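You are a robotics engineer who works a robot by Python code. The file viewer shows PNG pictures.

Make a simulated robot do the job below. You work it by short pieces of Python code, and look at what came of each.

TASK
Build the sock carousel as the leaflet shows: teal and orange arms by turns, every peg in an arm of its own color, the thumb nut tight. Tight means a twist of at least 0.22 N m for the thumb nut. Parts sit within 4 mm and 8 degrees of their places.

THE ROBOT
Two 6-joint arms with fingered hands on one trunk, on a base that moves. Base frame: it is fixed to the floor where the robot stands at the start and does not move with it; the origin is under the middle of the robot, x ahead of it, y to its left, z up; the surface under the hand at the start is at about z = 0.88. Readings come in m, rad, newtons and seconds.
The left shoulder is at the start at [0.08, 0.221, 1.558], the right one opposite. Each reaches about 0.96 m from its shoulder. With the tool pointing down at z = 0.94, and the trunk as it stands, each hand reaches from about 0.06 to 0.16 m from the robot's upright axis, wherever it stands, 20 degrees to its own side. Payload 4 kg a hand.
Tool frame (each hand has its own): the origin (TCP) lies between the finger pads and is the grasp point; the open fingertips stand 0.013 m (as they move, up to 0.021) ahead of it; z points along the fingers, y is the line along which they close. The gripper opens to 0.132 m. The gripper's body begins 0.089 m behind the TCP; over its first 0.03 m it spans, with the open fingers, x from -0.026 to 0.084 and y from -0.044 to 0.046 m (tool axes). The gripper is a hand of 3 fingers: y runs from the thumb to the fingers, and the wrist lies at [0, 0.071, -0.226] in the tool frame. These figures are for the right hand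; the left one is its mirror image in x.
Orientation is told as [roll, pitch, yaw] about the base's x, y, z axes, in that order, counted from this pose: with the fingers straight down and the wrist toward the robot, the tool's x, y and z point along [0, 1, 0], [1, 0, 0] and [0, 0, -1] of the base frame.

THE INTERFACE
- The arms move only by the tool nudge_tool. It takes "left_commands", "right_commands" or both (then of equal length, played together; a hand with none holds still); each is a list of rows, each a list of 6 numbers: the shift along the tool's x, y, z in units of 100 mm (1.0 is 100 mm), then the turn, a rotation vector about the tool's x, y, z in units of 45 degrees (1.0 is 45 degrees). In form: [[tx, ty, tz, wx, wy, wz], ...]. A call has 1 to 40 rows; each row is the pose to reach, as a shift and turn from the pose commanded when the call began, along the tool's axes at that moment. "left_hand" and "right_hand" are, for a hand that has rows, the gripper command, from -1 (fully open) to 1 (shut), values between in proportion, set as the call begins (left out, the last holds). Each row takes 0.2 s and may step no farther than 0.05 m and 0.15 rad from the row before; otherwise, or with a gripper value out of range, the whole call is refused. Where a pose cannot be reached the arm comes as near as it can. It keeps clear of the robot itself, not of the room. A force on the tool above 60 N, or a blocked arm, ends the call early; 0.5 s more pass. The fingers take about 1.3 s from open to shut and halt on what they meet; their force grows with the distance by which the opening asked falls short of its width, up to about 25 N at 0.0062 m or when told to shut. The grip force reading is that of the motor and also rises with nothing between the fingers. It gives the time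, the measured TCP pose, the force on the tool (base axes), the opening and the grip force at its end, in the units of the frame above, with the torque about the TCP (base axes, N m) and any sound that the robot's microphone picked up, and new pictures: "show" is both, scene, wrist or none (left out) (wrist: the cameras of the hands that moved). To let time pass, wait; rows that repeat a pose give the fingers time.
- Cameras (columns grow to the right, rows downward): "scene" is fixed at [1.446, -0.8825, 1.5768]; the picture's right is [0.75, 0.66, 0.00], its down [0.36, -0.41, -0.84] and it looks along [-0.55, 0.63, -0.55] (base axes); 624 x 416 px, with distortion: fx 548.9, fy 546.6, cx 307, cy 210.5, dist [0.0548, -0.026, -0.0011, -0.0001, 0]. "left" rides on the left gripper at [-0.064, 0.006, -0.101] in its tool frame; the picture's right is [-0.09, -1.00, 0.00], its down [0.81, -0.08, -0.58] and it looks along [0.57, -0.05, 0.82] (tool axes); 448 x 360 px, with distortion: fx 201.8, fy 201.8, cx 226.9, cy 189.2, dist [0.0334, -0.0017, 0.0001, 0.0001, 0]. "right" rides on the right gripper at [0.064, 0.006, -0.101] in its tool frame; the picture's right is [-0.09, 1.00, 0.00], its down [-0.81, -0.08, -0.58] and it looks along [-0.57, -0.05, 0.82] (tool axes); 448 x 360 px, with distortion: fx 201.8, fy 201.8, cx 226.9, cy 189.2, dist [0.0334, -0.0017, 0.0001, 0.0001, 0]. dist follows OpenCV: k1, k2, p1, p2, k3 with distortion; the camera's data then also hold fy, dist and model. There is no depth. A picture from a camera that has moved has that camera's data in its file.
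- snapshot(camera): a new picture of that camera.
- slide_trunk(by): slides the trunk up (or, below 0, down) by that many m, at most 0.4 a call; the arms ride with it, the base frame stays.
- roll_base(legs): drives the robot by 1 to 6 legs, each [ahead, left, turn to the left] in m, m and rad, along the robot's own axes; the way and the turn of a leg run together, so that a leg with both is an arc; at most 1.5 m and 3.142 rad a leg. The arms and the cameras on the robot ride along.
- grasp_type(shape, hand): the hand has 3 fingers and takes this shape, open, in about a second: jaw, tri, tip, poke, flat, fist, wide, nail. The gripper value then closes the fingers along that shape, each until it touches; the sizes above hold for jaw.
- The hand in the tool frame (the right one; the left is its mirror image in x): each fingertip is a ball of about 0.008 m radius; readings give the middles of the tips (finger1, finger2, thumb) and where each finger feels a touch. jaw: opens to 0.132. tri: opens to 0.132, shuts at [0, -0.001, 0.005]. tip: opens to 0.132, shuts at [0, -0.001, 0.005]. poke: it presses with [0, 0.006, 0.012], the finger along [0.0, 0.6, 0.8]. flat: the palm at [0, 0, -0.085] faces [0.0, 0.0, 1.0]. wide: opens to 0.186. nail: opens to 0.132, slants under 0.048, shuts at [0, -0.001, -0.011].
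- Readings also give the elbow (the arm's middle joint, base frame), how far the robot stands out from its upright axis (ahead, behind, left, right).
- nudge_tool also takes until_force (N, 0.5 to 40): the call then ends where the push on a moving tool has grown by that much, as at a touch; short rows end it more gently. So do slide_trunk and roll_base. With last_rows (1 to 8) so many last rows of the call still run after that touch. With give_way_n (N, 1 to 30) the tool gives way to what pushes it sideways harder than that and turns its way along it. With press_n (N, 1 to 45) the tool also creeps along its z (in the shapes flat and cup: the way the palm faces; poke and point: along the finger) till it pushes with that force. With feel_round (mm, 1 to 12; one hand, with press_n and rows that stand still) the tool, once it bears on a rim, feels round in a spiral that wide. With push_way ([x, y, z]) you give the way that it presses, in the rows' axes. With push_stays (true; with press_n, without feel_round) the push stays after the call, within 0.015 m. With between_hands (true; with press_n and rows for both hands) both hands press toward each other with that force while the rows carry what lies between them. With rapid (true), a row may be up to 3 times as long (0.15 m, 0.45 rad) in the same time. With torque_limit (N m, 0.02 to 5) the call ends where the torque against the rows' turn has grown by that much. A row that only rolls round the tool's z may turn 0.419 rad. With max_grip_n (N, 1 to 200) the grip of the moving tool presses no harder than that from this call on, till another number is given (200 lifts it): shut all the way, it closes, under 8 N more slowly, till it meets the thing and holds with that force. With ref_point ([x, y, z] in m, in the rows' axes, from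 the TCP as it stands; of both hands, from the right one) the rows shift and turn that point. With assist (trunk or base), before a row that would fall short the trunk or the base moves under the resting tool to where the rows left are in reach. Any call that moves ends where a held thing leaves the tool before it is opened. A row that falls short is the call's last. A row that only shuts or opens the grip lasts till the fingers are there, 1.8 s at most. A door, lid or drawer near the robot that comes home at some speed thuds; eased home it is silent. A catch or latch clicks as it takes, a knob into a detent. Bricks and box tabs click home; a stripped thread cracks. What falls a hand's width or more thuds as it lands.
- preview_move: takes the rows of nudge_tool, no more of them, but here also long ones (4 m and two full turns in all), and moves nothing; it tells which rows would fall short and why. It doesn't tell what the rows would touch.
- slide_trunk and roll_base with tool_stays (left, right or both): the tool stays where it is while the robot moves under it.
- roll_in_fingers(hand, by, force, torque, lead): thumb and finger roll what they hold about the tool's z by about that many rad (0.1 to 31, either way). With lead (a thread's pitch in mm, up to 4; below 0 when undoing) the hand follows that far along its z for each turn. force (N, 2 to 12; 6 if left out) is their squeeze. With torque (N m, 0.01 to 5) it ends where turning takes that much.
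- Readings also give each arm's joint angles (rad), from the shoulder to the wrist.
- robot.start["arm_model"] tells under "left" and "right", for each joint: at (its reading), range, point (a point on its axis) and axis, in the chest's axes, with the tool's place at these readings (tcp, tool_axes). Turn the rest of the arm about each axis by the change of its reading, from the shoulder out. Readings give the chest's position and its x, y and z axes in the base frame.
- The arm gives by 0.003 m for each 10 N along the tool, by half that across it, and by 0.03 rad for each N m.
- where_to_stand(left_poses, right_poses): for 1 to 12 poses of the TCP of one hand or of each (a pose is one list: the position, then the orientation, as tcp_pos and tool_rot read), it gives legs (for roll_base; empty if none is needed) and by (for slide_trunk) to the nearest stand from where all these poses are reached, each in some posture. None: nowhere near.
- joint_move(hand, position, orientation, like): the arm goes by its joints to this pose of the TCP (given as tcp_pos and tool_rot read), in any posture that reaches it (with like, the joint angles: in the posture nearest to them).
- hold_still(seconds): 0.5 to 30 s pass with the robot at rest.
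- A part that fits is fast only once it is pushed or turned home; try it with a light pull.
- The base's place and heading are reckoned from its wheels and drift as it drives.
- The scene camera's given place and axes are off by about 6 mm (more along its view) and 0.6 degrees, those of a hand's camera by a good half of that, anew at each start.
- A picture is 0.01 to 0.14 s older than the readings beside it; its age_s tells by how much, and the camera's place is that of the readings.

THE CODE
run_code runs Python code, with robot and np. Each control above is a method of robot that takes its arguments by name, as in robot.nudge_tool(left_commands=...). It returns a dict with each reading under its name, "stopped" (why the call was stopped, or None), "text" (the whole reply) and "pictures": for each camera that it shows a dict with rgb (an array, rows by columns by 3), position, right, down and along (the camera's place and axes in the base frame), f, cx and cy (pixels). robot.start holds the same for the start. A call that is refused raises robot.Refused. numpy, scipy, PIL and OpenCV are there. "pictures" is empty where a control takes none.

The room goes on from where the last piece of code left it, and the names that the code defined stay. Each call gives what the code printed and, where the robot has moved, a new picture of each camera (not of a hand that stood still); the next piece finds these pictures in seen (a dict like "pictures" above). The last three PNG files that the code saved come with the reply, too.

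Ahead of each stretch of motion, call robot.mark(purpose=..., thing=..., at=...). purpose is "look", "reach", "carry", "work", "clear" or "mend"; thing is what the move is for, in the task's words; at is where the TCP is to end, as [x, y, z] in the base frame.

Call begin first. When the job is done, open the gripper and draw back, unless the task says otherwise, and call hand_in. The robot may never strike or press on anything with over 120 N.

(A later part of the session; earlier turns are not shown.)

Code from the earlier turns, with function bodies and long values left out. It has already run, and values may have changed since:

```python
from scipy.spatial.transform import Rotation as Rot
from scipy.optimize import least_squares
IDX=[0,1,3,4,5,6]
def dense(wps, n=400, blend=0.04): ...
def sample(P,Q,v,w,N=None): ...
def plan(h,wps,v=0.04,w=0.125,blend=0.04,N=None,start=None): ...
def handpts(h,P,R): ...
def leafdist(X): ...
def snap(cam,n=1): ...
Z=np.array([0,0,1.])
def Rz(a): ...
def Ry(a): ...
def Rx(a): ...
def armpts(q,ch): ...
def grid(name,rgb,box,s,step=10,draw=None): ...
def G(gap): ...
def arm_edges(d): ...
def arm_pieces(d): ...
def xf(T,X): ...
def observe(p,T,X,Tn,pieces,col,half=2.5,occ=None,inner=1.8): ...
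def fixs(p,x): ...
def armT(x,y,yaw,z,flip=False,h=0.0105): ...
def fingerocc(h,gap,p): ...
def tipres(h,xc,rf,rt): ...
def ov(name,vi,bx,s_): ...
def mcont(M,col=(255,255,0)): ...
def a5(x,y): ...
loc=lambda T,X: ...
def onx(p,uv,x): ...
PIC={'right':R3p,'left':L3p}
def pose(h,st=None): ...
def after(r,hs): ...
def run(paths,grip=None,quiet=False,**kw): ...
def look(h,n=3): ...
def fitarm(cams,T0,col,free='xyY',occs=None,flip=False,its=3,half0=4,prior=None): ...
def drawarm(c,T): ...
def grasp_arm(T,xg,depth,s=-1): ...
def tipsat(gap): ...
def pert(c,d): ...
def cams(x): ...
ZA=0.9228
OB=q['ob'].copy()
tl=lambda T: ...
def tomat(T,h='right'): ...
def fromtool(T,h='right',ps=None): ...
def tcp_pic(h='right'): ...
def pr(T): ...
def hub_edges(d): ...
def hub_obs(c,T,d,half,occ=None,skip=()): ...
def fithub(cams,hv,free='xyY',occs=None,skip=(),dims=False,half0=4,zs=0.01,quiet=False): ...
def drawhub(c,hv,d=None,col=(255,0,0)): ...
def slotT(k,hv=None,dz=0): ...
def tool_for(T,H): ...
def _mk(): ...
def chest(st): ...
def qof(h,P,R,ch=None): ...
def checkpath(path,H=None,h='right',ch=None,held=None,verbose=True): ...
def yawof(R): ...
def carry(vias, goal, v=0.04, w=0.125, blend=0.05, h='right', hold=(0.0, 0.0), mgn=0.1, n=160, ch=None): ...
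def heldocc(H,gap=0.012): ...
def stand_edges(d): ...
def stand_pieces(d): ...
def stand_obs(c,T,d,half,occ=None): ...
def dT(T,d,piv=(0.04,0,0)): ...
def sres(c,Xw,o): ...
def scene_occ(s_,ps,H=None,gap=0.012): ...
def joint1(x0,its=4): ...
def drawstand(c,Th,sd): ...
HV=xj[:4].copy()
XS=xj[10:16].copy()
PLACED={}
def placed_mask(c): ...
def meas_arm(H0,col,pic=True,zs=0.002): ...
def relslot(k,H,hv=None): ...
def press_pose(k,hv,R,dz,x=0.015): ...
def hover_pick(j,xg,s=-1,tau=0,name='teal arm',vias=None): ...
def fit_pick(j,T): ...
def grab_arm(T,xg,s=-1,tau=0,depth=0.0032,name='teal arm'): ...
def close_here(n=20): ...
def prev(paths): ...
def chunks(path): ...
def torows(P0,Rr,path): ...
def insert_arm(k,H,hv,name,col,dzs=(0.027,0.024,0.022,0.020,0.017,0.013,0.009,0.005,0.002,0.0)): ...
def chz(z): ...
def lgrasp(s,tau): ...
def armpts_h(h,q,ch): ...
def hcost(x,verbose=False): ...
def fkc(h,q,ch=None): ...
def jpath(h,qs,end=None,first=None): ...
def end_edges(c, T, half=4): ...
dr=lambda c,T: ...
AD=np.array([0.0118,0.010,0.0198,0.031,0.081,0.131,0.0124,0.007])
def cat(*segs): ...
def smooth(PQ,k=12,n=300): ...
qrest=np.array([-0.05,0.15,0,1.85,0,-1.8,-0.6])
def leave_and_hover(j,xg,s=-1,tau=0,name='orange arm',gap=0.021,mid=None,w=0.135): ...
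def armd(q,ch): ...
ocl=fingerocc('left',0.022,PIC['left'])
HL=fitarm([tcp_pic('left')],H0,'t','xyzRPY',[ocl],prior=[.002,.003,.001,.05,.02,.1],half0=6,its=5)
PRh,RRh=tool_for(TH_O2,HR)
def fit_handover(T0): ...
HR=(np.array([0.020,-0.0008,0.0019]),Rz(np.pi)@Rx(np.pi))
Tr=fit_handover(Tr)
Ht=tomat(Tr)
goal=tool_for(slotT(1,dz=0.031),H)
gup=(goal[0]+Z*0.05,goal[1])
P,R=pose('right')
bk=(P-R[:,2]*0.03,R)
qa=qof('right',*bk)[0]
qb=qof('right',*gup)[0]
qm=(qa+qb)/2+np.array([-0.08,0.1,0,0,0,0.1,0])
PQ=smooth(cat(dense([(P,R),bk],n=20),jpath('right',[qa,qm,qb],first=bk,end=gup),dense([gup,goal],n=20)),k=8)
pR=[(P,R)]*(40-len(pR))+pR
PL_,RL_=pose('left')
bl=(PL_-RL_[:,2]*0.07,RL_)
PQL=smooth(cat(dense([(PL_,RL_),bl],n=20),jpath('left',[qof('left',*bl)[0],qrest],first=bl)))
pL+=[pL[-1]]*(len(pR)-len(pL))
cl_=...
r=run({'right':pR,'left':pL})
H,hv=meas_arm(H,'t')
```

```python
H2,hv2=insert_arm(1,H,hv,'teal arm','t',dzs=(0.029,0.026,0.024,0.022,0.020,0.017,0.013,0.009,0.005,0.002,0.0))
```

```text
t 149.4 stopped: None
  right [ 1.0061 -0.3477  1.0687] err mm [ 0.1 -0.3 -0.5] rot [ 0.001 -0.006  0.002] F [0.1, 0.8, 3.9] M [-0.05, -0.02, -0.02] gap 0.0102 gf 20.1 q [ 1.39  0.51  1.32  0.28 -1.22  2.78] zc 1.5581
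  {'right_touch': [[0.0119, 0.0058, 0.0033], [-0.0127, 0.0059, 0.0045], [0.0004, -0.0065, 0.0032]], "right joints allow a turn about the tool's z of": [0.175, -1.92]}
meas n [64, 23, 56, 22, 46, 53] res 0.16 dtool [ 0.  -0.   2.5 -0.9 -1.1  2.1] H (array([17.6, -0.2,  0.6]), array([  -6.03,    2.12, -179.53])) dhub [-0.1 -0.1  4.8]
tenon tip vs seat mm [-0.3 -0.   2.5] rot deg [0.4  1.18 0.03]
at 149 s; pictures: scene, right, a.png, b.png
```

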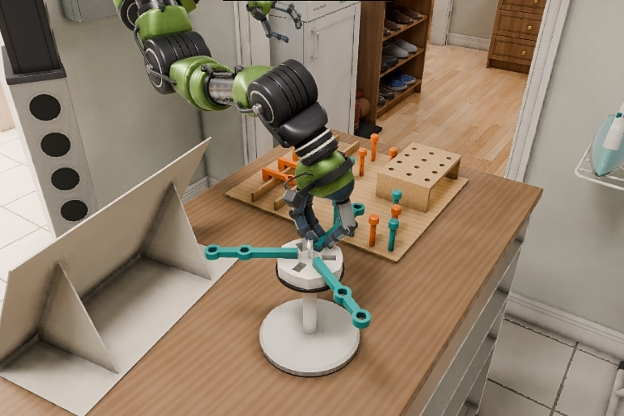

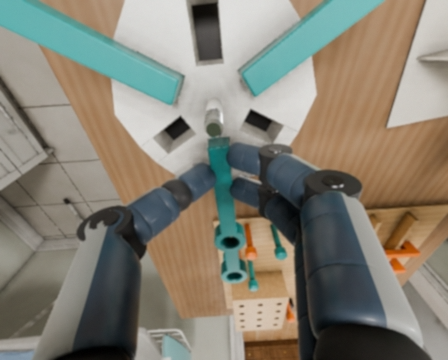

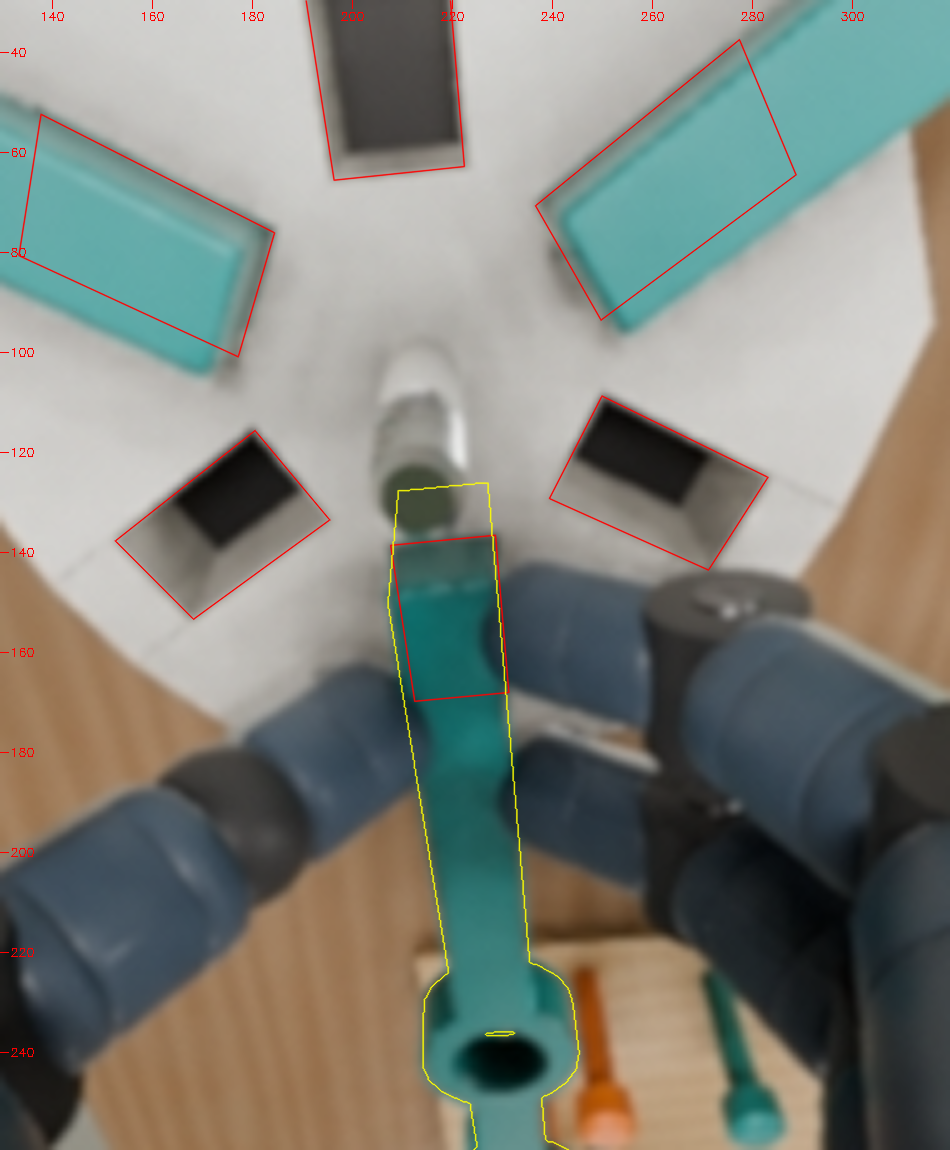

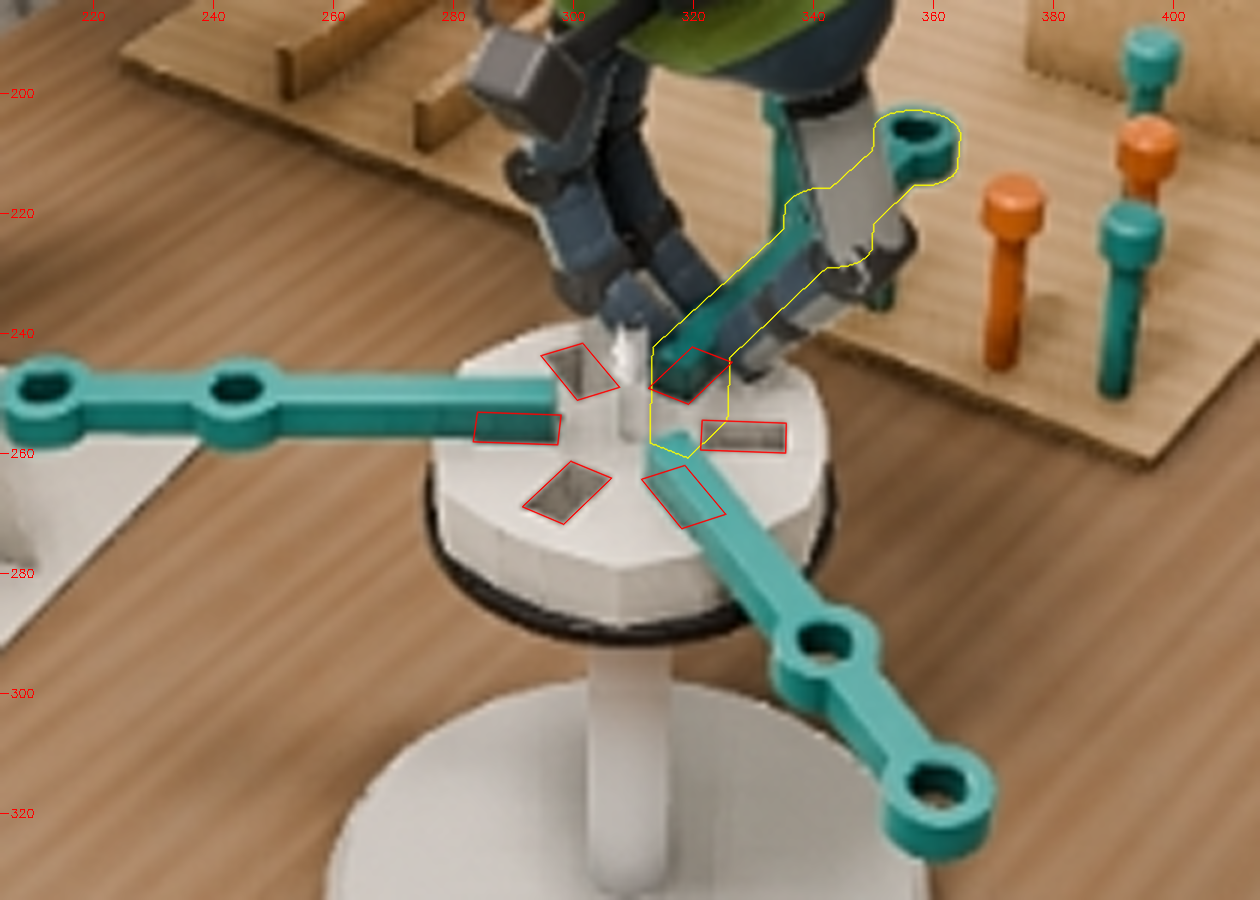

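```python
import inspect
print(pose('right'))
```

```text
(array([ 1.0061, -0.3477,  1.0711]), array([[ 0.1465, -0.9885, -0.0371],
       [-0.9881, -0.148 ,  0.0416],
       [-0.0466,  0.0306, -0.9984]]))
at 149 s; pictures: none, as the robot has not moved
```

```python
P,R=pose('right')
robot.mark(purpose='clear',thing='teal arm',at=list(P+Z*0.05))
r=run({'right':[(P,R)]*2},grip={'right':G(0.02)})
c=look('right');sp=fixs(snap('scene',3),XS)
grid('a.png',c['rgb'],(130,30,320,260),5,20,drawhub(c,HV)+drawarm(c,slotT(1)));grid('b.png',sp['rgb'],(205,185,415,335),6,20,drawarm(sp,slotT(1))+drawhub(sp,HV))
```

```text
t 151.0 stopped: None
  right [ 1.0073 -0.349   1.0709] err mm [ 1.3 -1.3 -0.2] rot [ 0.002  0.002 -0.002] F [-0.6, -0.4, -0.2] M [0.0, 0.01, -0.01] gap 0.0198 gf 0.1 q [ 1.39  0.51  1.32  0.28 -1.22  2.79] zc 1.5576
  {'left_mean force': [0.03, 0.12, -0.01], 'right_mean force': [-0.75, 0.62, 1.54], 'right_touch': [None, None, [0.0056, -0.0192, 0.0137]], "right joints allow a turn about the tool's z of": [0.175, -1.92]}
at 151 s; pictures: scene, right, a.png, b.png
```

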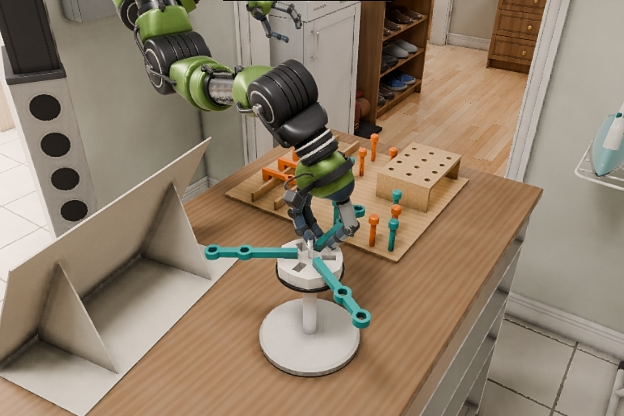

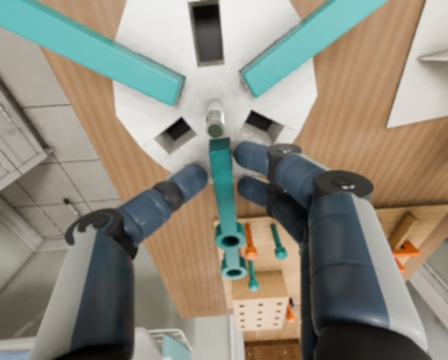

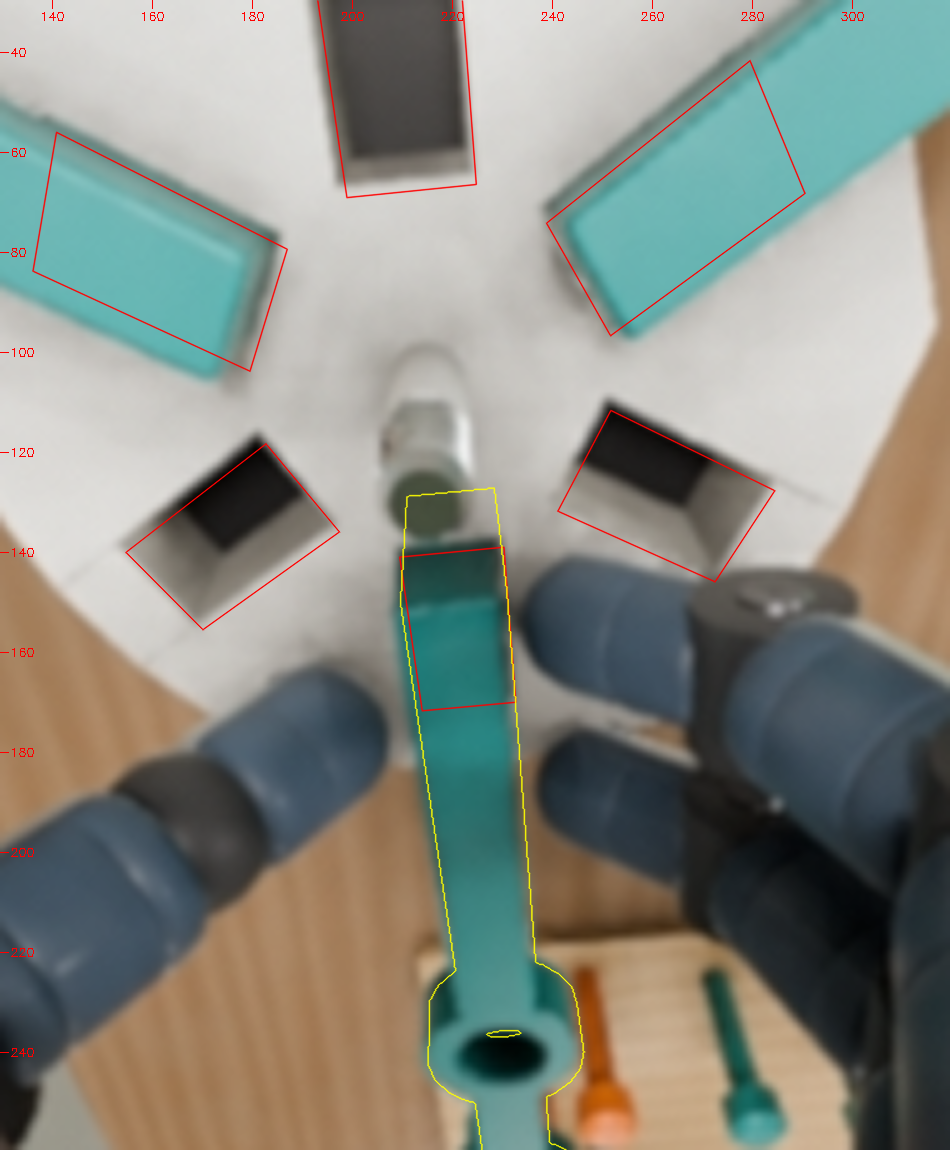

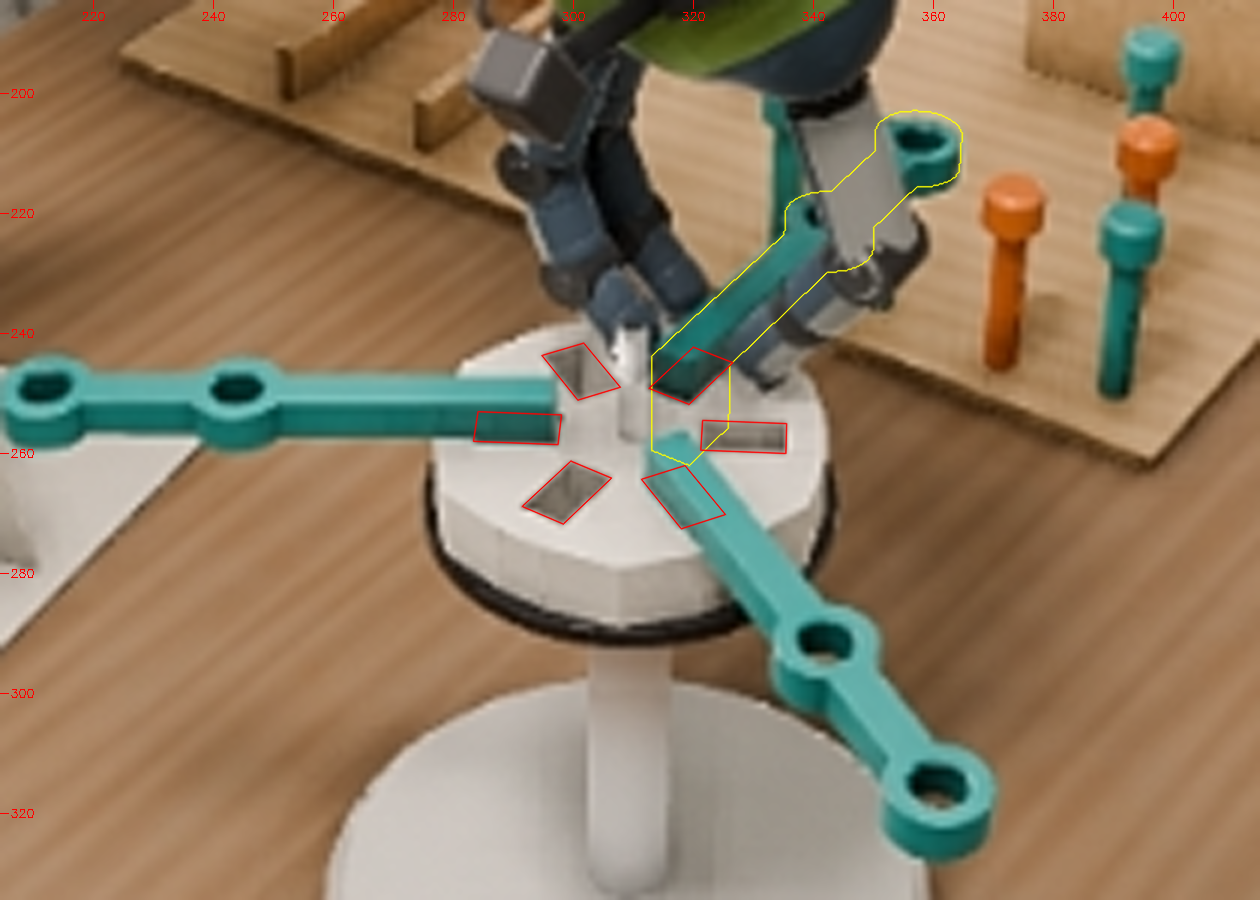

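```python
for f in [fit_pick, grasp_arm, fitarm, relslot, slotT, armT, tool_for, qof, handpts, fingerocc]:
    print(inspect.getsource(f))
print(OB, ZA)
PLACED[1]='t'
T=fitarm([c,sp],slotT(1),'t','xyzRPY',[fingerocc('right',0.02,PIC['right']),scene_occ(sp,pose('right'))],prior=[.002,.002,.003,.05,.05,.03])
print(pr(T), pr(slotT(1)))
```

```text
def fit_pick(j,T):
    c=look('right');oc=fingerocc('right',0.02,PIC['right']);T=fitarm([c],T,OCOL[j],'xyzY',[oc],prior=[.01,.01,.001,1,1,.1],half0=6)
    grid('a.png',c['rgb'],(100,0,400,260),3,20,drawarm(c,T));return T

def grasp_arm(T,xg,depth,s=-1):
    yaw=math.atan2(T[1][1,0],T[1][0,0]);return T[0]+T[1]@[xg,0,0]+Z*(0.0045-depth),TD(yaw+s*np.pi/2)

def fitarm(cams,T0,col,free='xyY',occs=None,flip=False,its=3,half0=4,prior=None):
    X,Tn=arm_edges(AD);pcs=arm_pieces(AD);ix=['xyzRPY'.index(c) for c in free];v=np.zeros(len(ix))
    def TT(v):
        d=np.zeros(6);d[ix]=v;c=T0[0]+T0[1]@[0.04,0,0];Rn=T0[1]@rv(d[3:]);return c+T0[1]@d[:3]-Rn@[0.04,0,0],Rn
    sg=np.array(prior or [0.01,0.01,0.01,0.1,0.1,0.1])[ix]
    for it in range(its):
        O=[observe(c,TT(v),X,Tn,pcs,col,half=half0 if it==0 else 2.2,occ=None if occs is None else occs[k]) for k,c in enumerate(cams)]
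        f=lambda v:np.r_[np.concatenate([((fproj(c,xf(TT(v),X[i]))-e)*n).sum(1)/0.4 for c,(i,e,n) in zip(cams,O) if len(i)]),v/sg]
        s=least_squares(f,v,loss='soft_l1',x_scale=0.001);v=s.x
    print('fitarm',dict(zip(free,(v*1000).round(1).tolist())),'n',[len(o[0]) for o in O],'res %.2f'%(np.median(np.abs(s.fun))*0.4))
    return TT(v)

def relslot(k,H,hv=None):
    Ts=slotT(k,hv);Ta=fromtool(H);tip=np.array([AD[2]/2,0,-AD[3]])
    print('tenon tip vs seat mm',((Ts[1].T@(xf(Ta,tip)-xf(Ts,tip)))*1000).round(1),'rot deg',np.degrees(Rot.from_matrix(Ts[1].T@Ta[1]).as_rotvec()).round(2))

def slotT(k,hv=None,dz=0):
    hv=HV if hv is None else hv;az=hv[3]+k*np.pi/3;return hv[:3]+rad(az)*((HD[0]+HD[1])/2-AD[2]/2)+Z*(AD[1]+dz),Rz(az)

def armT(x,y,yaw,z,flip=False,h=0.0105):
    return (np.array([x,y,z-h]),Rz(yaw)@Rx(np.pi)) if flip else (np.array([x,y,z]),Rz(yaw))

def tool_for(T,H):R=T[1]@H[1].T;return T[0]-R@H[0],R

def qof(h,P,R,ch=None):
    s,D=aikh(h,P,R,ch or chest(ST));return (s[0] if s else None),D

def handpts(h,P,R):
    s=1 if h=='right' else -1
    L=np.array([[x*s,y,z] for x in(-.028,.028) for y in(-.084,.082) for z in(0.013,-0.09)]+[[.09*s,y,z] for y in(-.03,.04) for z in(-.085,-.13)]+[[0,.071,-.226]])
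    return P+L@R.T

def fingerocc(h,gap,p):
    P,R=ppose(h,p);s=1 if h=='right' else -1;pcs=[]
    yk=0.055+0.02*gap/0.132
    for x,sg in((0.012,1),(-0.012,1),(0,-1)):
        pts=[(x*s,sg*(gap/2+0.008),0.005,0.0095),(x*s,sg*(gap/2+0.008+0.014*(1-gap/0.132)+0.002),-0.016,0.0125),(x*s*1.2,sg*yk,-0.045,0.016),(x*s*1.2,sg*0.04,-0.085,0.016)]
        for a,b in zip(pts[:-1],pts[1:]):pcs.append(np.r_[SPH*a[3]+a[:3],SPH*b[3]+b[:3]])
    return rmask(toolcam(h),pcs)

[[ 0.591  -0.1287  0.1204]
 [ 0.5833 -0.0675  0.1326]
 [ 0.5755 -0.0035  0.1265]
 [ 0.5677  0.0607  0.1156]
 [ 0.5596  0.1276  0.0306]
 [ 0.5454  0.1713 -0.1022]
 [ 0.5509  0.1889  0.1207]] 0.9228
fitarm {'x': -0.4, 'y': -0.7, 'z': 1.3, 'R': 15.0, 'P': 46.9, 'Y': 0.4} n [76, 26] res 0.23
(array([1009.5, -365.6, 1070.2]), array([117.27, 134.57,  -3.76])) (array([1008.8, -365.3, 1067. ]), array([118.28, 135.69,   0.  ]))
at 151 s; pictures: none, as the robot has not moved
```

```python
for zc in (1.558,1.585):
  ch=chz(zc)
  for s in (1,-1):
    for tau in (-0.14,0,0.14):
        out=[]
        for j in (1,2,3):
            T=armT(*OB[j],ZA);Pg,Rg=grasp_arm(T,0.022,0.003,s);Rg=Rg@Ry(tau)
            q,D=qof('right',Pg,Rg,ch);q2,_=qof('right',Pg+Z*0.03,Rg,ch)
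            out.append('OB%d j5 %.2f/%.2f j6 %.2f j2 %.2f'%(j,q[5],q2[5],q[6],q[1]))
        H=(Rg.T@(T[0]-Pg),Rg.T@T[1])
        for k in (0,2,4):
            Pk,Rk=tool_for(slotT(k),H);q,D=qof('right',Pk,Rk,ch)
            out.append('S%d D %.3f j6 %.2f'%(k,D,q[6] if q is not None else np.nan))
        print(zc,s,tau,' | '.join(out))
```

```text
1.558 1 -0.14 OB1 j5 -2.01/-2.08 j6 -0.80 j2 -0.22 | OB2 j5 -2.08/-2.15 j6 -0.68 j2 -0.08 | OB3 j5 -2.11/-2.19 j6 -0.58 j2 0.07 | S0 D 0.638 j6 -2.26 | S2 D 0.664 j6 1.78 | S4 D 0.745 j6 nan
1.558 1 0 OB1 j5 -2.06/-2.13 j6 -0.93 j2 -0.16 | OB2 j5 -2.12/-2.20 j6 -0.80 j2 -0.03 | OB3 j5 -2.14/-2.22 j6 -0.68 j2 0.12 | S0 D 0.658 j6 -2.27 | S2 D 0.635 j6 1.75 | S4 D 0.754 j6 nan
1.558 1 0.14 OB1 j5 -2.11/-2.19 j6 -1.05 j2 -0.10 | OB2 j5 -2.16/-2.24 j6 -0.91 j2 0.03 | OB3 j5 -2.17/-2.26 j6 -0.78 j2 0.17 | S0 D 0.680 j6 -2.26 | S2 D 0.607 j6 1.69 | S4 D 0.766 j6 nan
1.558 -1 -0.14 OB1 j5 -1.47/-1.53 j6 1.90 j2 -0.29 | OB2 j5 -1.34/-1.41 j6 2.07 j2 -0.22 | OB3 j5 -1.24/-1.31 j6 2.22 j2 -0.12 | S0 D 0.774 j6 nan | S2 D 0.631 j6 -1.38 | S4 D 0.649 j6 2.63
1.558 -1 0 OB1 j5 -1.33/-1.39 j6 1.84 j2 -0.37 | OB2 j5 -1.21/-1.28 j6 2.04 j2 -0.29 | OB3 j5 -1.12/-1.19 j6 2.22 j2 -0.18 | S0 D 0.754 j6 nan | S2 D 0.658 j6 -1.43 | S4 D 0.635 j6 2.64
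1.558 -1 0.14 OB1 j5 -1.17/-1.23 j6 1.78 j2 -0.44 | OB2 j5 -1.05/-1.13 j6 2.03 j2 -0.35 | OB3 j5 -0.99/-1.07 j6 2.24 j2 -0.24 | S0 D 0.737 j6 nan | S2 D 0.686 j6 -1.46 | S4 D 0.624 j6 2.66
1.585 1 -0.14 OB1 j5 -1.94/-2.01 j6 -0.75 j2 -0.21 | OB2 j5 -2.01/-2.08 j6 -0.64 j2 -0.07 | OB3 j5 -2.04/-2.12 j6 -0.53 j2 0.08 | S0 D 0.650 j6 -2.23 | S2 D 0.675 j6 1.73 | S4 D 0.755 j6 nan
1.585 1 0 OB1 j5 -1.99/-2.06 j6 -0.88 j2 -0.15 | OB2 j5 -2.05/-2.13 j6 -0.76 j2 -0.02 | OB3 j5 -2.07/-2.15 j6 -0.64 j2 0.13 | S0 D 0.669 j6 -2.22 | S2 D 0.646 j6 1.70 | S4 D 0.764 j6 nan
1.585 1 0.14 OB1 j5 -2.04/-2.12 j6 -1.00 j2 -0.09 | OB2 j5 -2.09/-2.17 j6 -0.87 j2 0.04 | OB3 j5 -2.09/-2.18 j6 -0.74 j2 0.18 | S0 D 0.691 j6 -2.21 | S2 D 0.619 j6 1.65 | S4 D 0.776 j6 nan
1.585 -1 -0.14 OB1 j5 -1.41/-1.47 j6 1.85 j2 -0.28 | OB2 j5 -1.28/-1.35 j6 2.02 j2 -0.21 | OB3 j5 -1.17/-1.25 j6 2.17 j2 -0.11 | S0 D 0.784 j6 nan | S2 D 0.643 j6 -1.33 | S4 D 0.661 j6 2.59
1.585 -1 0 OB1 j5 -1.27/-1.33 j6 1.79 j2 -0.35 | OB2 j5 -1.14/-1.21 j6 1.99 j2 -0.28 | OB3 j5 -1.05/-1.13 j6 2.17 j2 -0.17 | S0 D 0.764 j6 nan | S2 D 0.669 j6 -1.38 | S4 D 0.647 j6 2.61
1.585 -1 0.14 OB1 j5 -1.11/-1.17 j6 1.73 j2 -0.43 | OB2 j5 -0.99/-1.06 j6 1.98 j2 -0.34 | OB3 j5 -0.92/-1.00 j6 2.20 j2 -0.23 | S0 D 0.747 j6 nan | S2 D 0.697 j6 -1.40 | S4 D 0.636 j6 2.64
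at 151 s; pictures: none, as the robot has not moved
```

```python
for zc in (1.50,1.46,1.42,1.38):
  ch=chz(zc)
  for s in (-1,):
    for tau in (0,0.1,0.14):
        out=[]
        for j in (2,3):
            T=armT(*OB[j],ZA);Pg,Rg=grasp_arm(T,0.022,0.003,s);Rg=Rg@Ry(tau)
            q,D=qof('right',Pg,Rg,ch);ap=armpts(q,ch)
            out.append('OB%d j5 %.2f j6 %.2f j2 %.2f leaf %.3f ez %.2f'%(j,q[5],q[6],q[1],leafdist(ap),ap[:,2].min()))
        H=(Rg.T@(T[0]-Pg),Rg.T@T[1])
        for k in (0,2):
            Pk,Rk=tool_for(slotT(k),H);q,D=qof('right',Pk,Rk,ch)
            out.append('S%d D %.3f %s'%(k,D,(q[IDX].round(2),round(leafdist(armpts(q,ch)),3)) if q is not None else ''))
        print(zc,s,tau,' | '.join(out))
```

```text
1.5 -1 0 OB2 j5 -1.35 j6 2.14 j2 -0.29 leaf 0.257 ez 1.13 | OB3 j5 -1.27 j6 2.31 j2 -0.18 leaf 0.276 ez 1.12 | S0 D 0.736  | S2 D 0.637 (array([ 1.27,  0.67,  1.19, -0.73, -1.99, -1.54]), np.float64(0.112))
1.5 -1 0.1 OB2 j5 -1.24 j6 2.12 j2 -0.34 leaf 0.264 ez 1.13 | OB3 j5 -1.18 j6 2.31 j2 -0.23 leaf 0.281 ez 1.13 | S0 D 0.723  | S2 D 0.657 (array([ 1.28,  0.74,  1.06, -0.71, -2.01, -1.57]), np.float64(0.126))
1.5 -1 0.14 OB2 j5 -1.20 j6 2.12 j2 -0.36 leaf 0.267 ez 1.14 | OB3 j5 -1.14 j6 2.31 j2 -0.24 leaf 0.283 ez 1.13 | S0 D 0.718 (array([ 1.45,  1.09,  0.39,  0.53, -1.96,  0.67]), np.float64(0.219)) | S2 D 0.666 (array([ 1.28,  0.77,  1.  , -0.71, -2.02, -1.58]), np.float64(0.131))
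1.46 -1 0 OB2 j5 -1.45 j6 2.21 j2 -0.28 leaf 0.254 ez 1.09 | OB3 j5 -1.37 j6 2.37 j2 -0.17 leaf 0.267 ez 1.08 | S0 D 0.726  | S2 D 0.625 (array([ 1.27,  0.7 ,  1.26, -0.77, -2.06, -1.61]), np.float64(0.088))
1.46 -1 0.1 OB2 j5 -1.35 j6 2.18 j2 -0.33 leaf 0.261 ez 1.09 | OB3 j5 -1.29 j6 2.36 j2 -0.21 leaf 0.272 ez 1.09 | S0 D 0.713 (array([ 1.44,  1.08,  0.52,  0.54, -2.08,  0.77]), np.float64(0.181)) | S2 D 0.646 (array([ 1.28,  0.77,  1.13, -0.75, -2.08, -1.64]), np.float64(0.095))
1.46 -1 0.14 OB2 j5 -1.30 j6 2.18 j2 -0.35 leaf 0.264 ez 1.09 | OB3 j5 -1.25 j6 2.36 j2 -0.23 leaf 0.273 ez 1.09 | S0 D 0.708 (array([ 1.45,  1.04,  0.6 ,  0.58, -2.1 ,  0.77]), np.float64(0.166)) | S2 D 0.654 (array([ 1.28,  0.79,  1.08, -0.74, -2.09, -1.65]), np.float64(0.1))
1.42 -1 0 OB2 j5 -1.55 j6 2.28 j2 -0.25 leaf 0.248 ez 1.05 | OB3 j5 -1.48 j6 2.43 j2 -0.14 leaf 0.255 ez 1.04 | S0 D 0.718 (array([ 1.42,  1.2 ,  0.4 ,  0.49, -2.13,  0.82]), np.float64(0.184)) | S2 D 0.615 (array([ 1.27,  0.74,  1.31, -0.8 , -2.12, -1.69]), np.float64(0.068))
1.42 -1 0.1 OB2 j5 -1.46 j6 2.25 j2 -0.30 leaf 0.255 ez 1.05 | OB3 j5 -1.40 j6 2.41 j2 -0.18 leaf 0.258 ez 1.04 | S0 D 0.704 (array([ 1.44,  1.08,  0.64,  0.59, -2.19,  0.84]), np.float64(0.14)) | S2 D 0.637 (array([ 1.28,  0.8 ,  1.19, -0.79, -2.15, -1.71]), np.float64(0.069))
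1.42 -1 0.14 OB2 j5 -1.42 j6 2.24 j2 -0.33 leaf 0.258 ez 1.05 | OB3 j5 -1.37 j6 2.41 j2 -0.20 leaf 0.260 ez 1.05 | S0 D 0.699 (array([ 1.45,  1.05,  0.7 ,  0.62, -2.19,  0.84]), np.float64(0.128)) | S2 D 0.645 (array([ 1.28,  0.83,  1.14, -0.78, -2.16, -1.72]), np.float64(0.072))
1.38 -1 0 OB2 j5 -1.66 j6 2.35 j2 -0.21 leaf 0.241 ez 1.01 | OB3 j5 -1.59 j6 2.48 j2 -0.10 leaf 0.239 ez 1.00 | S0 D 0.712 (array([ 1.42,  1.19,  0.53,  0.54, -2.23,  0.9 ]), np.float64(0.143)) | S2 D 0.608 (array([ 1.27,  0.79,  1.35, -0.84, -2.18, -1.76]), np.float64(0.054))
1.38 -1 0.1 OB2 j5 -1.57 j6 2.31 j2 -0.26 leaf 0.247 ez 1.01 | OB3 j5 -1.52 j6 2.46 j2 -0.14 leaf 0.241 ez 1.00 | S0 D 0.698 (array([ 1.44,  1.1 ,  0.72,  0.63, -2.26,  0.91]), np.float64(0.108)) | S2 D 0.630 (array([ 1.28,  0.84,  1.23, -0.83, -2.21, -1.79]), np.float64(0.05))
1.38 -1 0.14 OB2 j5 -1.54 j6 2.30 j2 -0.28 leaf 0.250 ez 1.01 | OB3 j5 -1.49 j6 2.45 j2 -0.16 leaf 0.242 ez 1.00 | S0 D 0.693 (array([ 1.45,  1.07,  0.77,  0.66, -2.27,  0.91]), np.float64(0.097)) | S2 D 0.639 (array([ 1.28,  0.87,  1.18, -0.82, -2.21, -1.8 ]), np.float64(0.051))
at 151 s; pictures: none, as the robot has not moved
```

```python
T,ok=leave_and_hover(3,0.022,s=-1,tau=0)
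print(ok,pr(T),pr(armT(*OB[3],ZA)))
sp=fixs(snap('scene',3),XS)
grid('b.png',sp['rgb'],(195,185,405,335),6,20,drawarm(sp,slotT(1))+drawhub(sp,HV))
```

```text
turn 88 deg, lean max 0
j2 min -0.19
rows 21 margin 0.18 D 0.616 leaf(hand) 0.149 leaf(arm) 0.127 elbowz 1.18 dq 0.12 q end [ 0.29 -0.19  1.86  0.52 -1.2   2.27]
t 156.4 stopped: None
  right [0.5886 0.064  0.9524] err mm [-1.   0.8 -1.9] rot [-0.004  0.008 -0.005] F [-0.1, -0.2, 0.7] M [0.01, -0.01, 0.0] gap 0.02 gf 0.0 q [ 0.29 -0.18  1.86  0.52 -1.2   2.28] zc 1.5593
  {"right joints allow a turn about the tool's z of": [0.524, -1.222]}
fitarm {'x': -0.4, 'y': 0.6, 'z': 0.3, 'Y': 3.7} n [72] res 0.32
True (array([567.2,  61.1, 923.1]), array([179.68,  10.73,   0.  ])) (array([567.7,  60.7, 922.8]), array([179.7,  10.4,   0. ]))
at 156 s; pictures: scene, right, a.png, b.png
```

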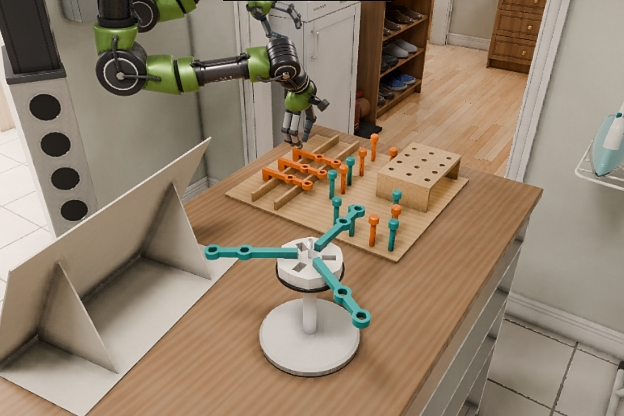

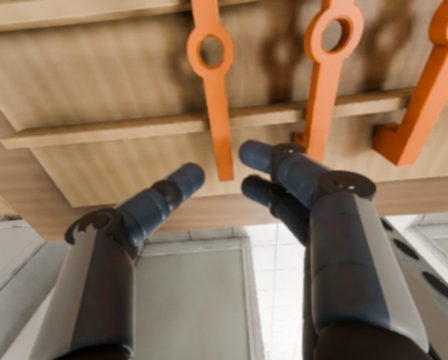

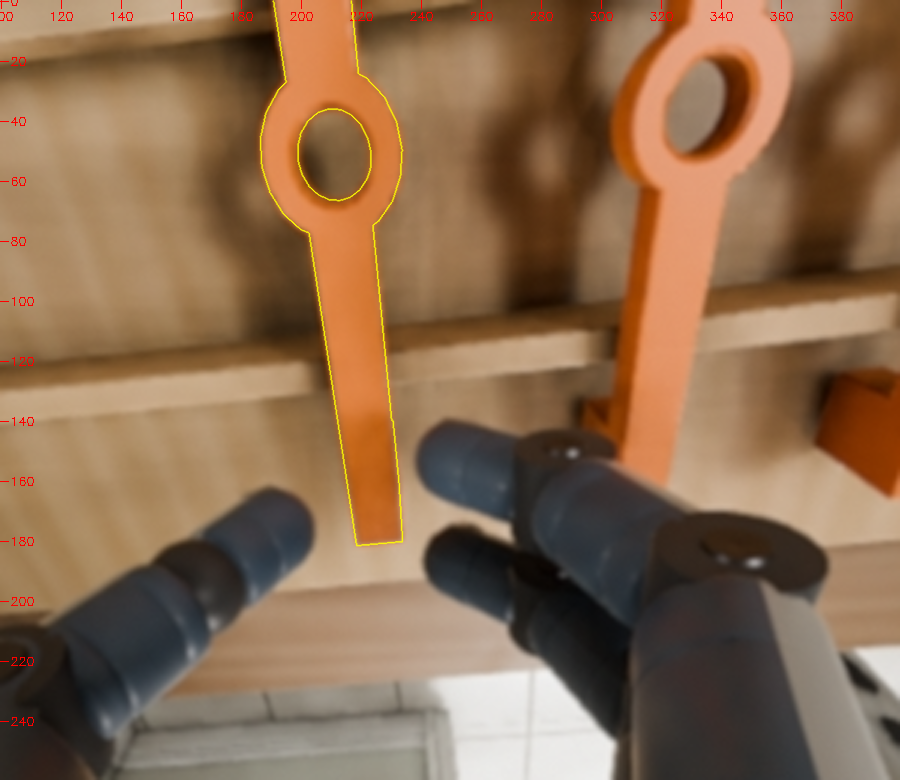

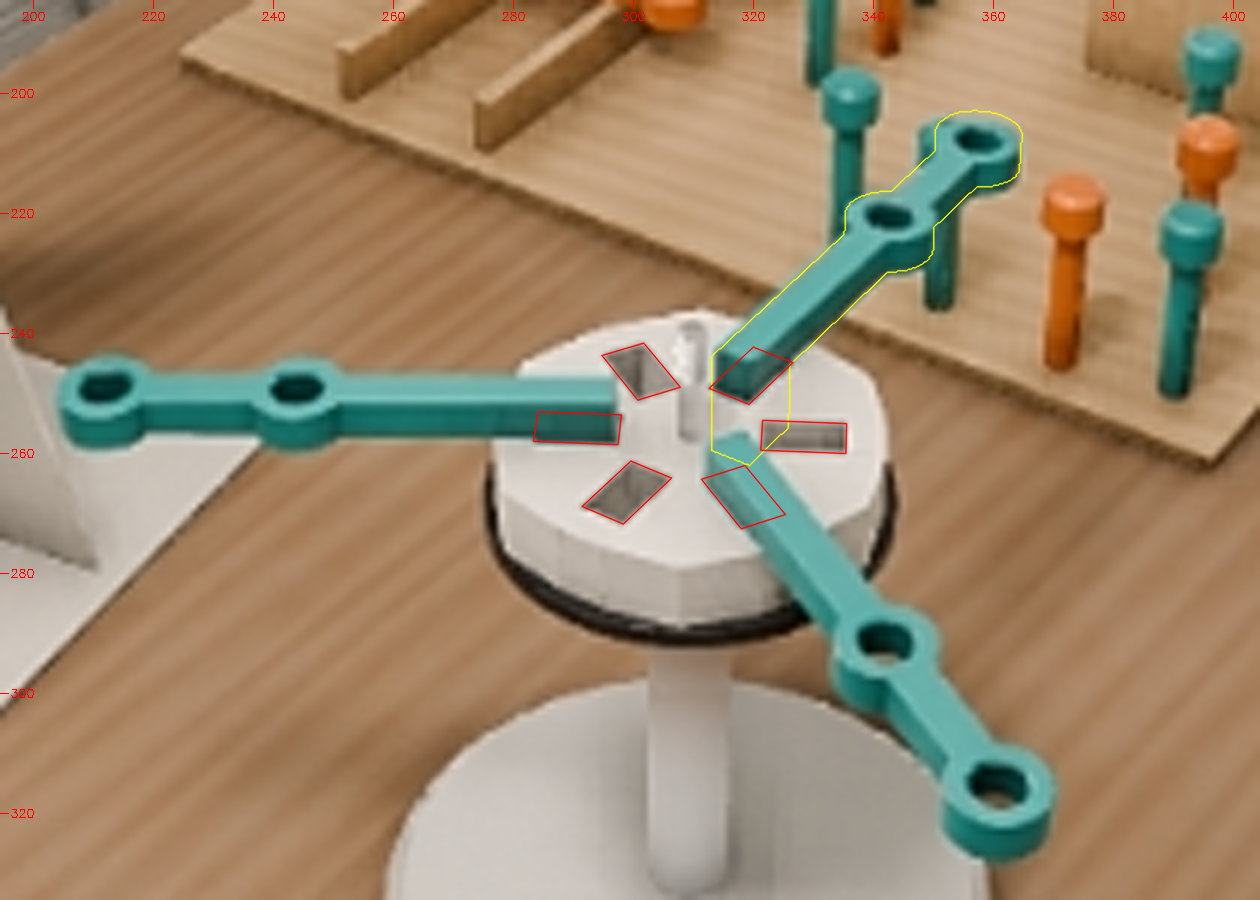

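```python
H0=grab_arm(T,0.022,-1,0,0.003)
c=look('right');T=fitarm([c],T,'o','xyzY',[fingerocc('right',0.02,PIC['right'])],prior=[.003,.003,.0007,1,1,.03]);H0=tomat(T);print('in tool',pr(H0))
grid('a.png',c['rgb'],(130,0,330,260),4,20,drawarm(c,T))
```

```text
t 158.1 stopped: None
  right [0.5902 0.065  0.9255] err mm [1.1 2.  0.9] rot [ 0.006 -0.005  0.001] F [0.8, -0.6, 1.6] M [-0.08, -0.06, 0.01] gap 0.02 gf 0.1 q [ 0.29 -0.18  1.78  0.54 -1.12  2.22] zc 1.5593
  {'right_touch': [[0.0153, 0.0172, 0.0151], None, None], "right joints allow a turn about the tool's z of": [0.524, -1.396]}
arm in tool before closing [-23.4   1.1   2.3]
fitarm {'x': 0.6, 'y': 0.0, 'z': 0.3, 'Y': 4.9} n [60] res 0.32
in tool (array([-22.7,   1.3,   2.1]), array([-0.29, -0.3 , -0.22]))
at 158 s; pictures: scene, right, a.png
```

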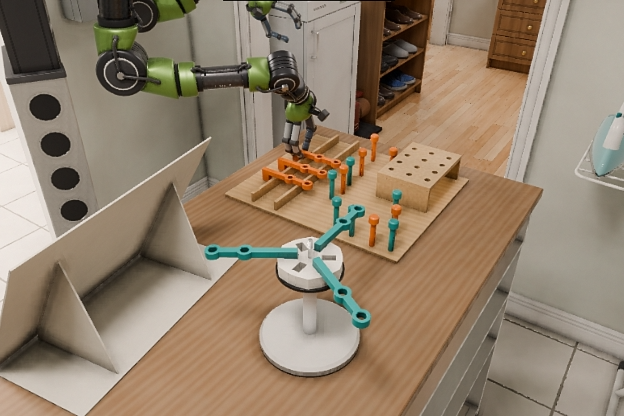

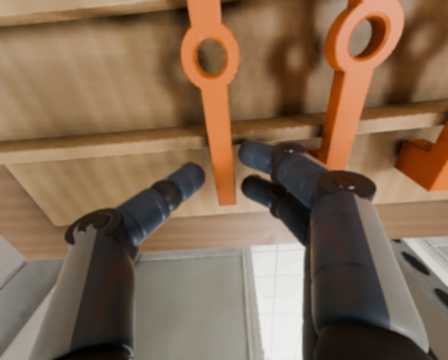

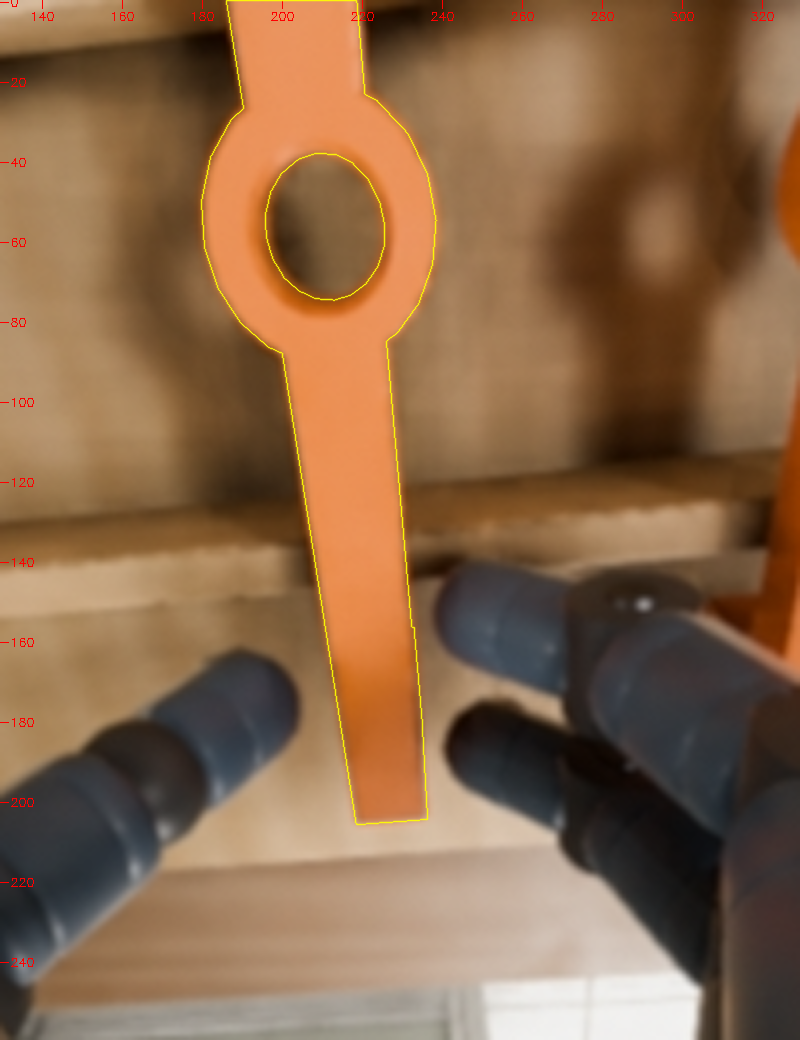

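```python
r=close_here()
look('right');H=fitarm([tcp_pic()],H0,'o','xyzRPY',[fingerocc('right',0.012,PIC['right'])],prior=[.003,.003,.002,.05,.03,.03]);print(pr(H))
grid('a.png',tcp_pic()['rgb'],(130,0,330,260),4,20,drawarm(tcp_pic(),H))
P,R=pose('right');goal=tool_for(slotT(4,dz=0.03),H)
pth=carry([P+[0.01,-0.005,0.075],(0.80,-0.16,1.11),(0.97,-0.36,1.16),goal[0]+Z*0.045],goal,hold=(0.07,0.03),w=0.135,mgn=0.06)
print(checkpath(pth,H),prev({'right':pth}),'j2 min',min(qof('right',*p)[0][1] for p in pth).round(2))
for p in pth[::2]:
    Ta=fromtool(H,ps=p);print(p[0].round(3),'tip',xf(Ta,np.array([0.144,0,-0.01])).round(3),'tenon',xf(Ta,np.array([0.01,0,-0.031])).round(3))
```

```text
t 159.5 stopped: None
  right [0.5899 0.0648 0.9252] err mm [-0.3 -0.2 -0.3] rot [-0.002 -0.001 -0.   ] F [0.3, -1.4, 2.4] M [-0.06, -0.01, -0.01] gap 0.0082 gf 20.2 q [ 0.28 -0.18  1.78  0.53 -1.12  2.22] zc 1.5592
  {'left_mean force': [-0.13, -0.06, -0.06], 'right_mean force': [0.3, -1.4, 3.55], 'right_touch': [[0.0126, 0.0078, 0.0066], [-0.0112, 0.0067, 0.0044], [-0.0005, -0.0047, 0.0039]], "right joints allow a turn about the tool's z of": [0.524, -1.396]}
fitarm {'x': 0.1, 'y': -0.1, 'z': 1.3, 'R': -14.3, 'P': -21.6, 'Y': -23.1} n [37] res 0.29
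(array([-22.6,   0.5,   1.6]), array([-1.11,  0.94,  1.1 ]))
turn -88 deg, lean max 0
rows 21 margin 0.33 D 0.623 leaf(hand) 0.090 leaf(arm) 0.143 elbowz 1.17 dq 0.14 q end [ 1.52  0.58  1.27  0.35 -1.22  2.64]
True True j2 min -0.18
[0.592 0.064 0.941] tip [0.713 0.075 0.933] tenon [0.58  0.061 0.908]
[0.613 0.045 1.004] tip [0.735 0.053 0.996] tenon [0.601 0.043 0.972]
[ 0.663 -0.009  1.035] tip [ 0.784 -0.019  1.026] tenon [ 0.651 -0.01   1.002]
[ 0.713 -0.065  1.062] tip [ 0.831 -0.096  1.053] tenon [ 0.701 -0.063  1.03 ]
[ 0.764 -0.12   1.09 ] tip [ 0.872 -0.175  1.081] tenon [ 0.752 -0.116  1.058]
[ 0.814 -0.177  1.114] tip [ 0.908 -0.254  1.104] tenon [ 0.804 -0.17   1.081]
[ 0.865 -0.236  1.129] tip [ 0.94  -0.332  1.119] tenon [ 0.856 -0.228  1.097]
[ 0.916 -0.296  1.144] tip [ 0.97  -0.405  1.133] tenon [ 0.909 -0.286  1.112]
[ 0.966 -0.357  1.156] tip [ 1.    -0.473  1.145] tenon [ 0.962 -0.345  1.124]
[ 1.011 -0.416  1.136] tip [ 1.029 -0.537  1.124] tenon [ 1.009 -0.404  1.103]
[ 1.018 -0.425  1.098] tip [ 1.034 -0.546  1.087] tenon [ 1.015 -0.413  1.066]
at 159 s; pictures: scene, right, a.png
```

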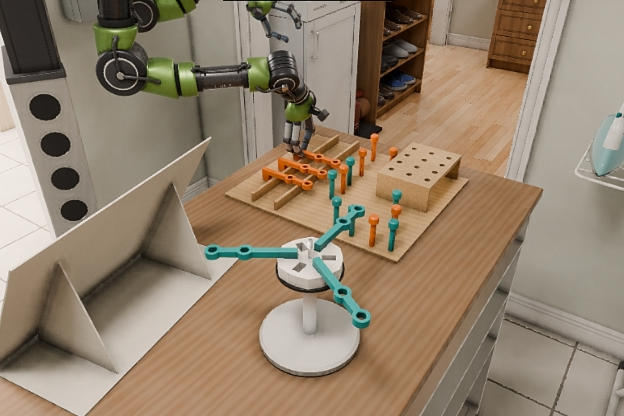

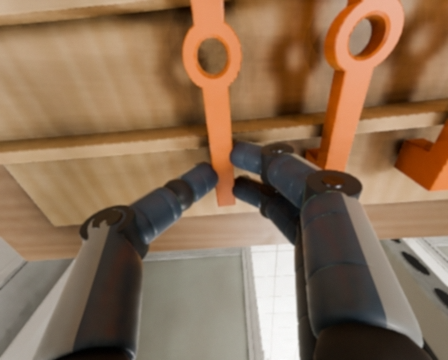

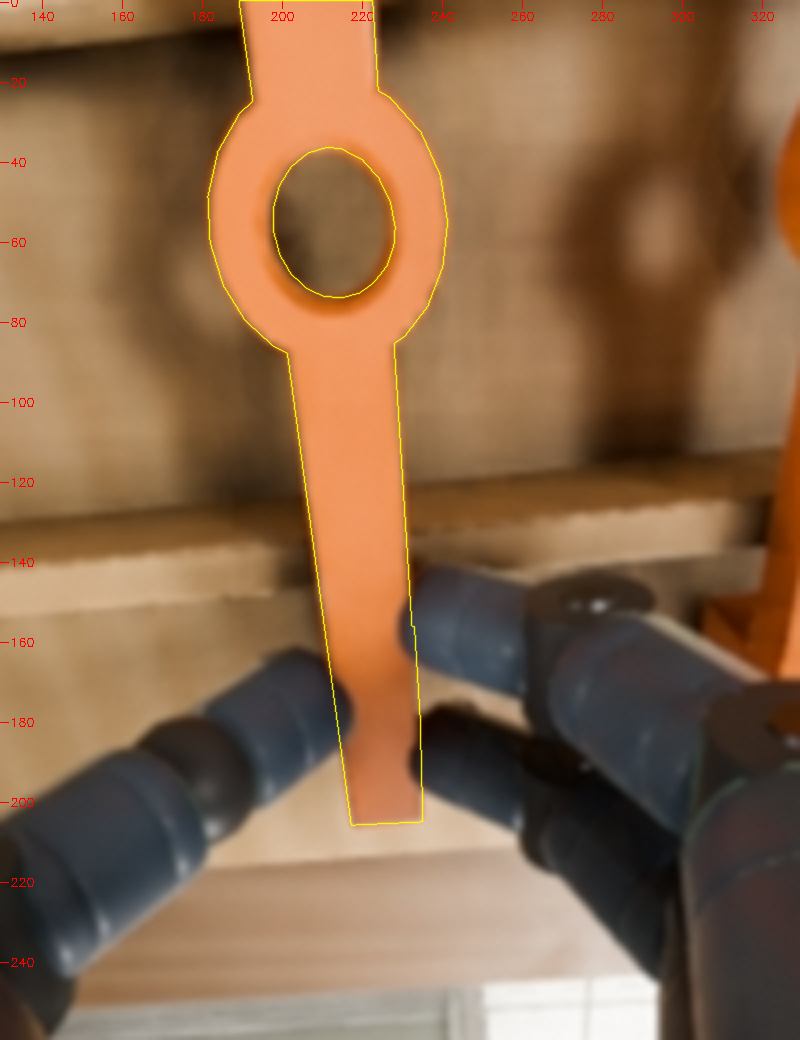

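```python
robot.mark(purpose='carry',thing='orange arm',at=list(tool_for(slotT(4),H)[0]))
r=run({'right':pth})
H,hv=meas_arm(H,'o');relslot(4,H,hv)
```

```text
t 164.6 stopped: None
  right [ 1.0186 -0.4246  1.0964] err mm [ 0.8  0.7 -1.9] rot [-0.002  0.007 -0.001] F [0.1, 0.9, -0.6] M [0.0, -0.01, 0.01] gap 0.0075 gf 19.9 q [ 1.52  0.58  1.28  0.35 -1.23  2.64] zc 1.5586
  {'right_touch': [[0.0123, 0.0058, 0.005], [-0.011, 0.0058, 0.0044], [0.0002, -0.0058, 0.0041]], "right joints allow a turn about the tool's z of": [0.175, -1.745]}
meas n [40, 43, 16, 57, 25, 50] res 0.11 dtool [-0.  -0.7  0.  -0.3 -1.3  0.7] H (array([-22.3,   0.1,   1.6]), array([ 1.24, -0.63,  0.65])) dhub [0.1 0.  0.6]
tenon tip vs seat mm [-0.5  2.2 27.9] rot deg [2.   1.5  0.39]
at 165 s; pictures: scene, right, a.png, b.png
```

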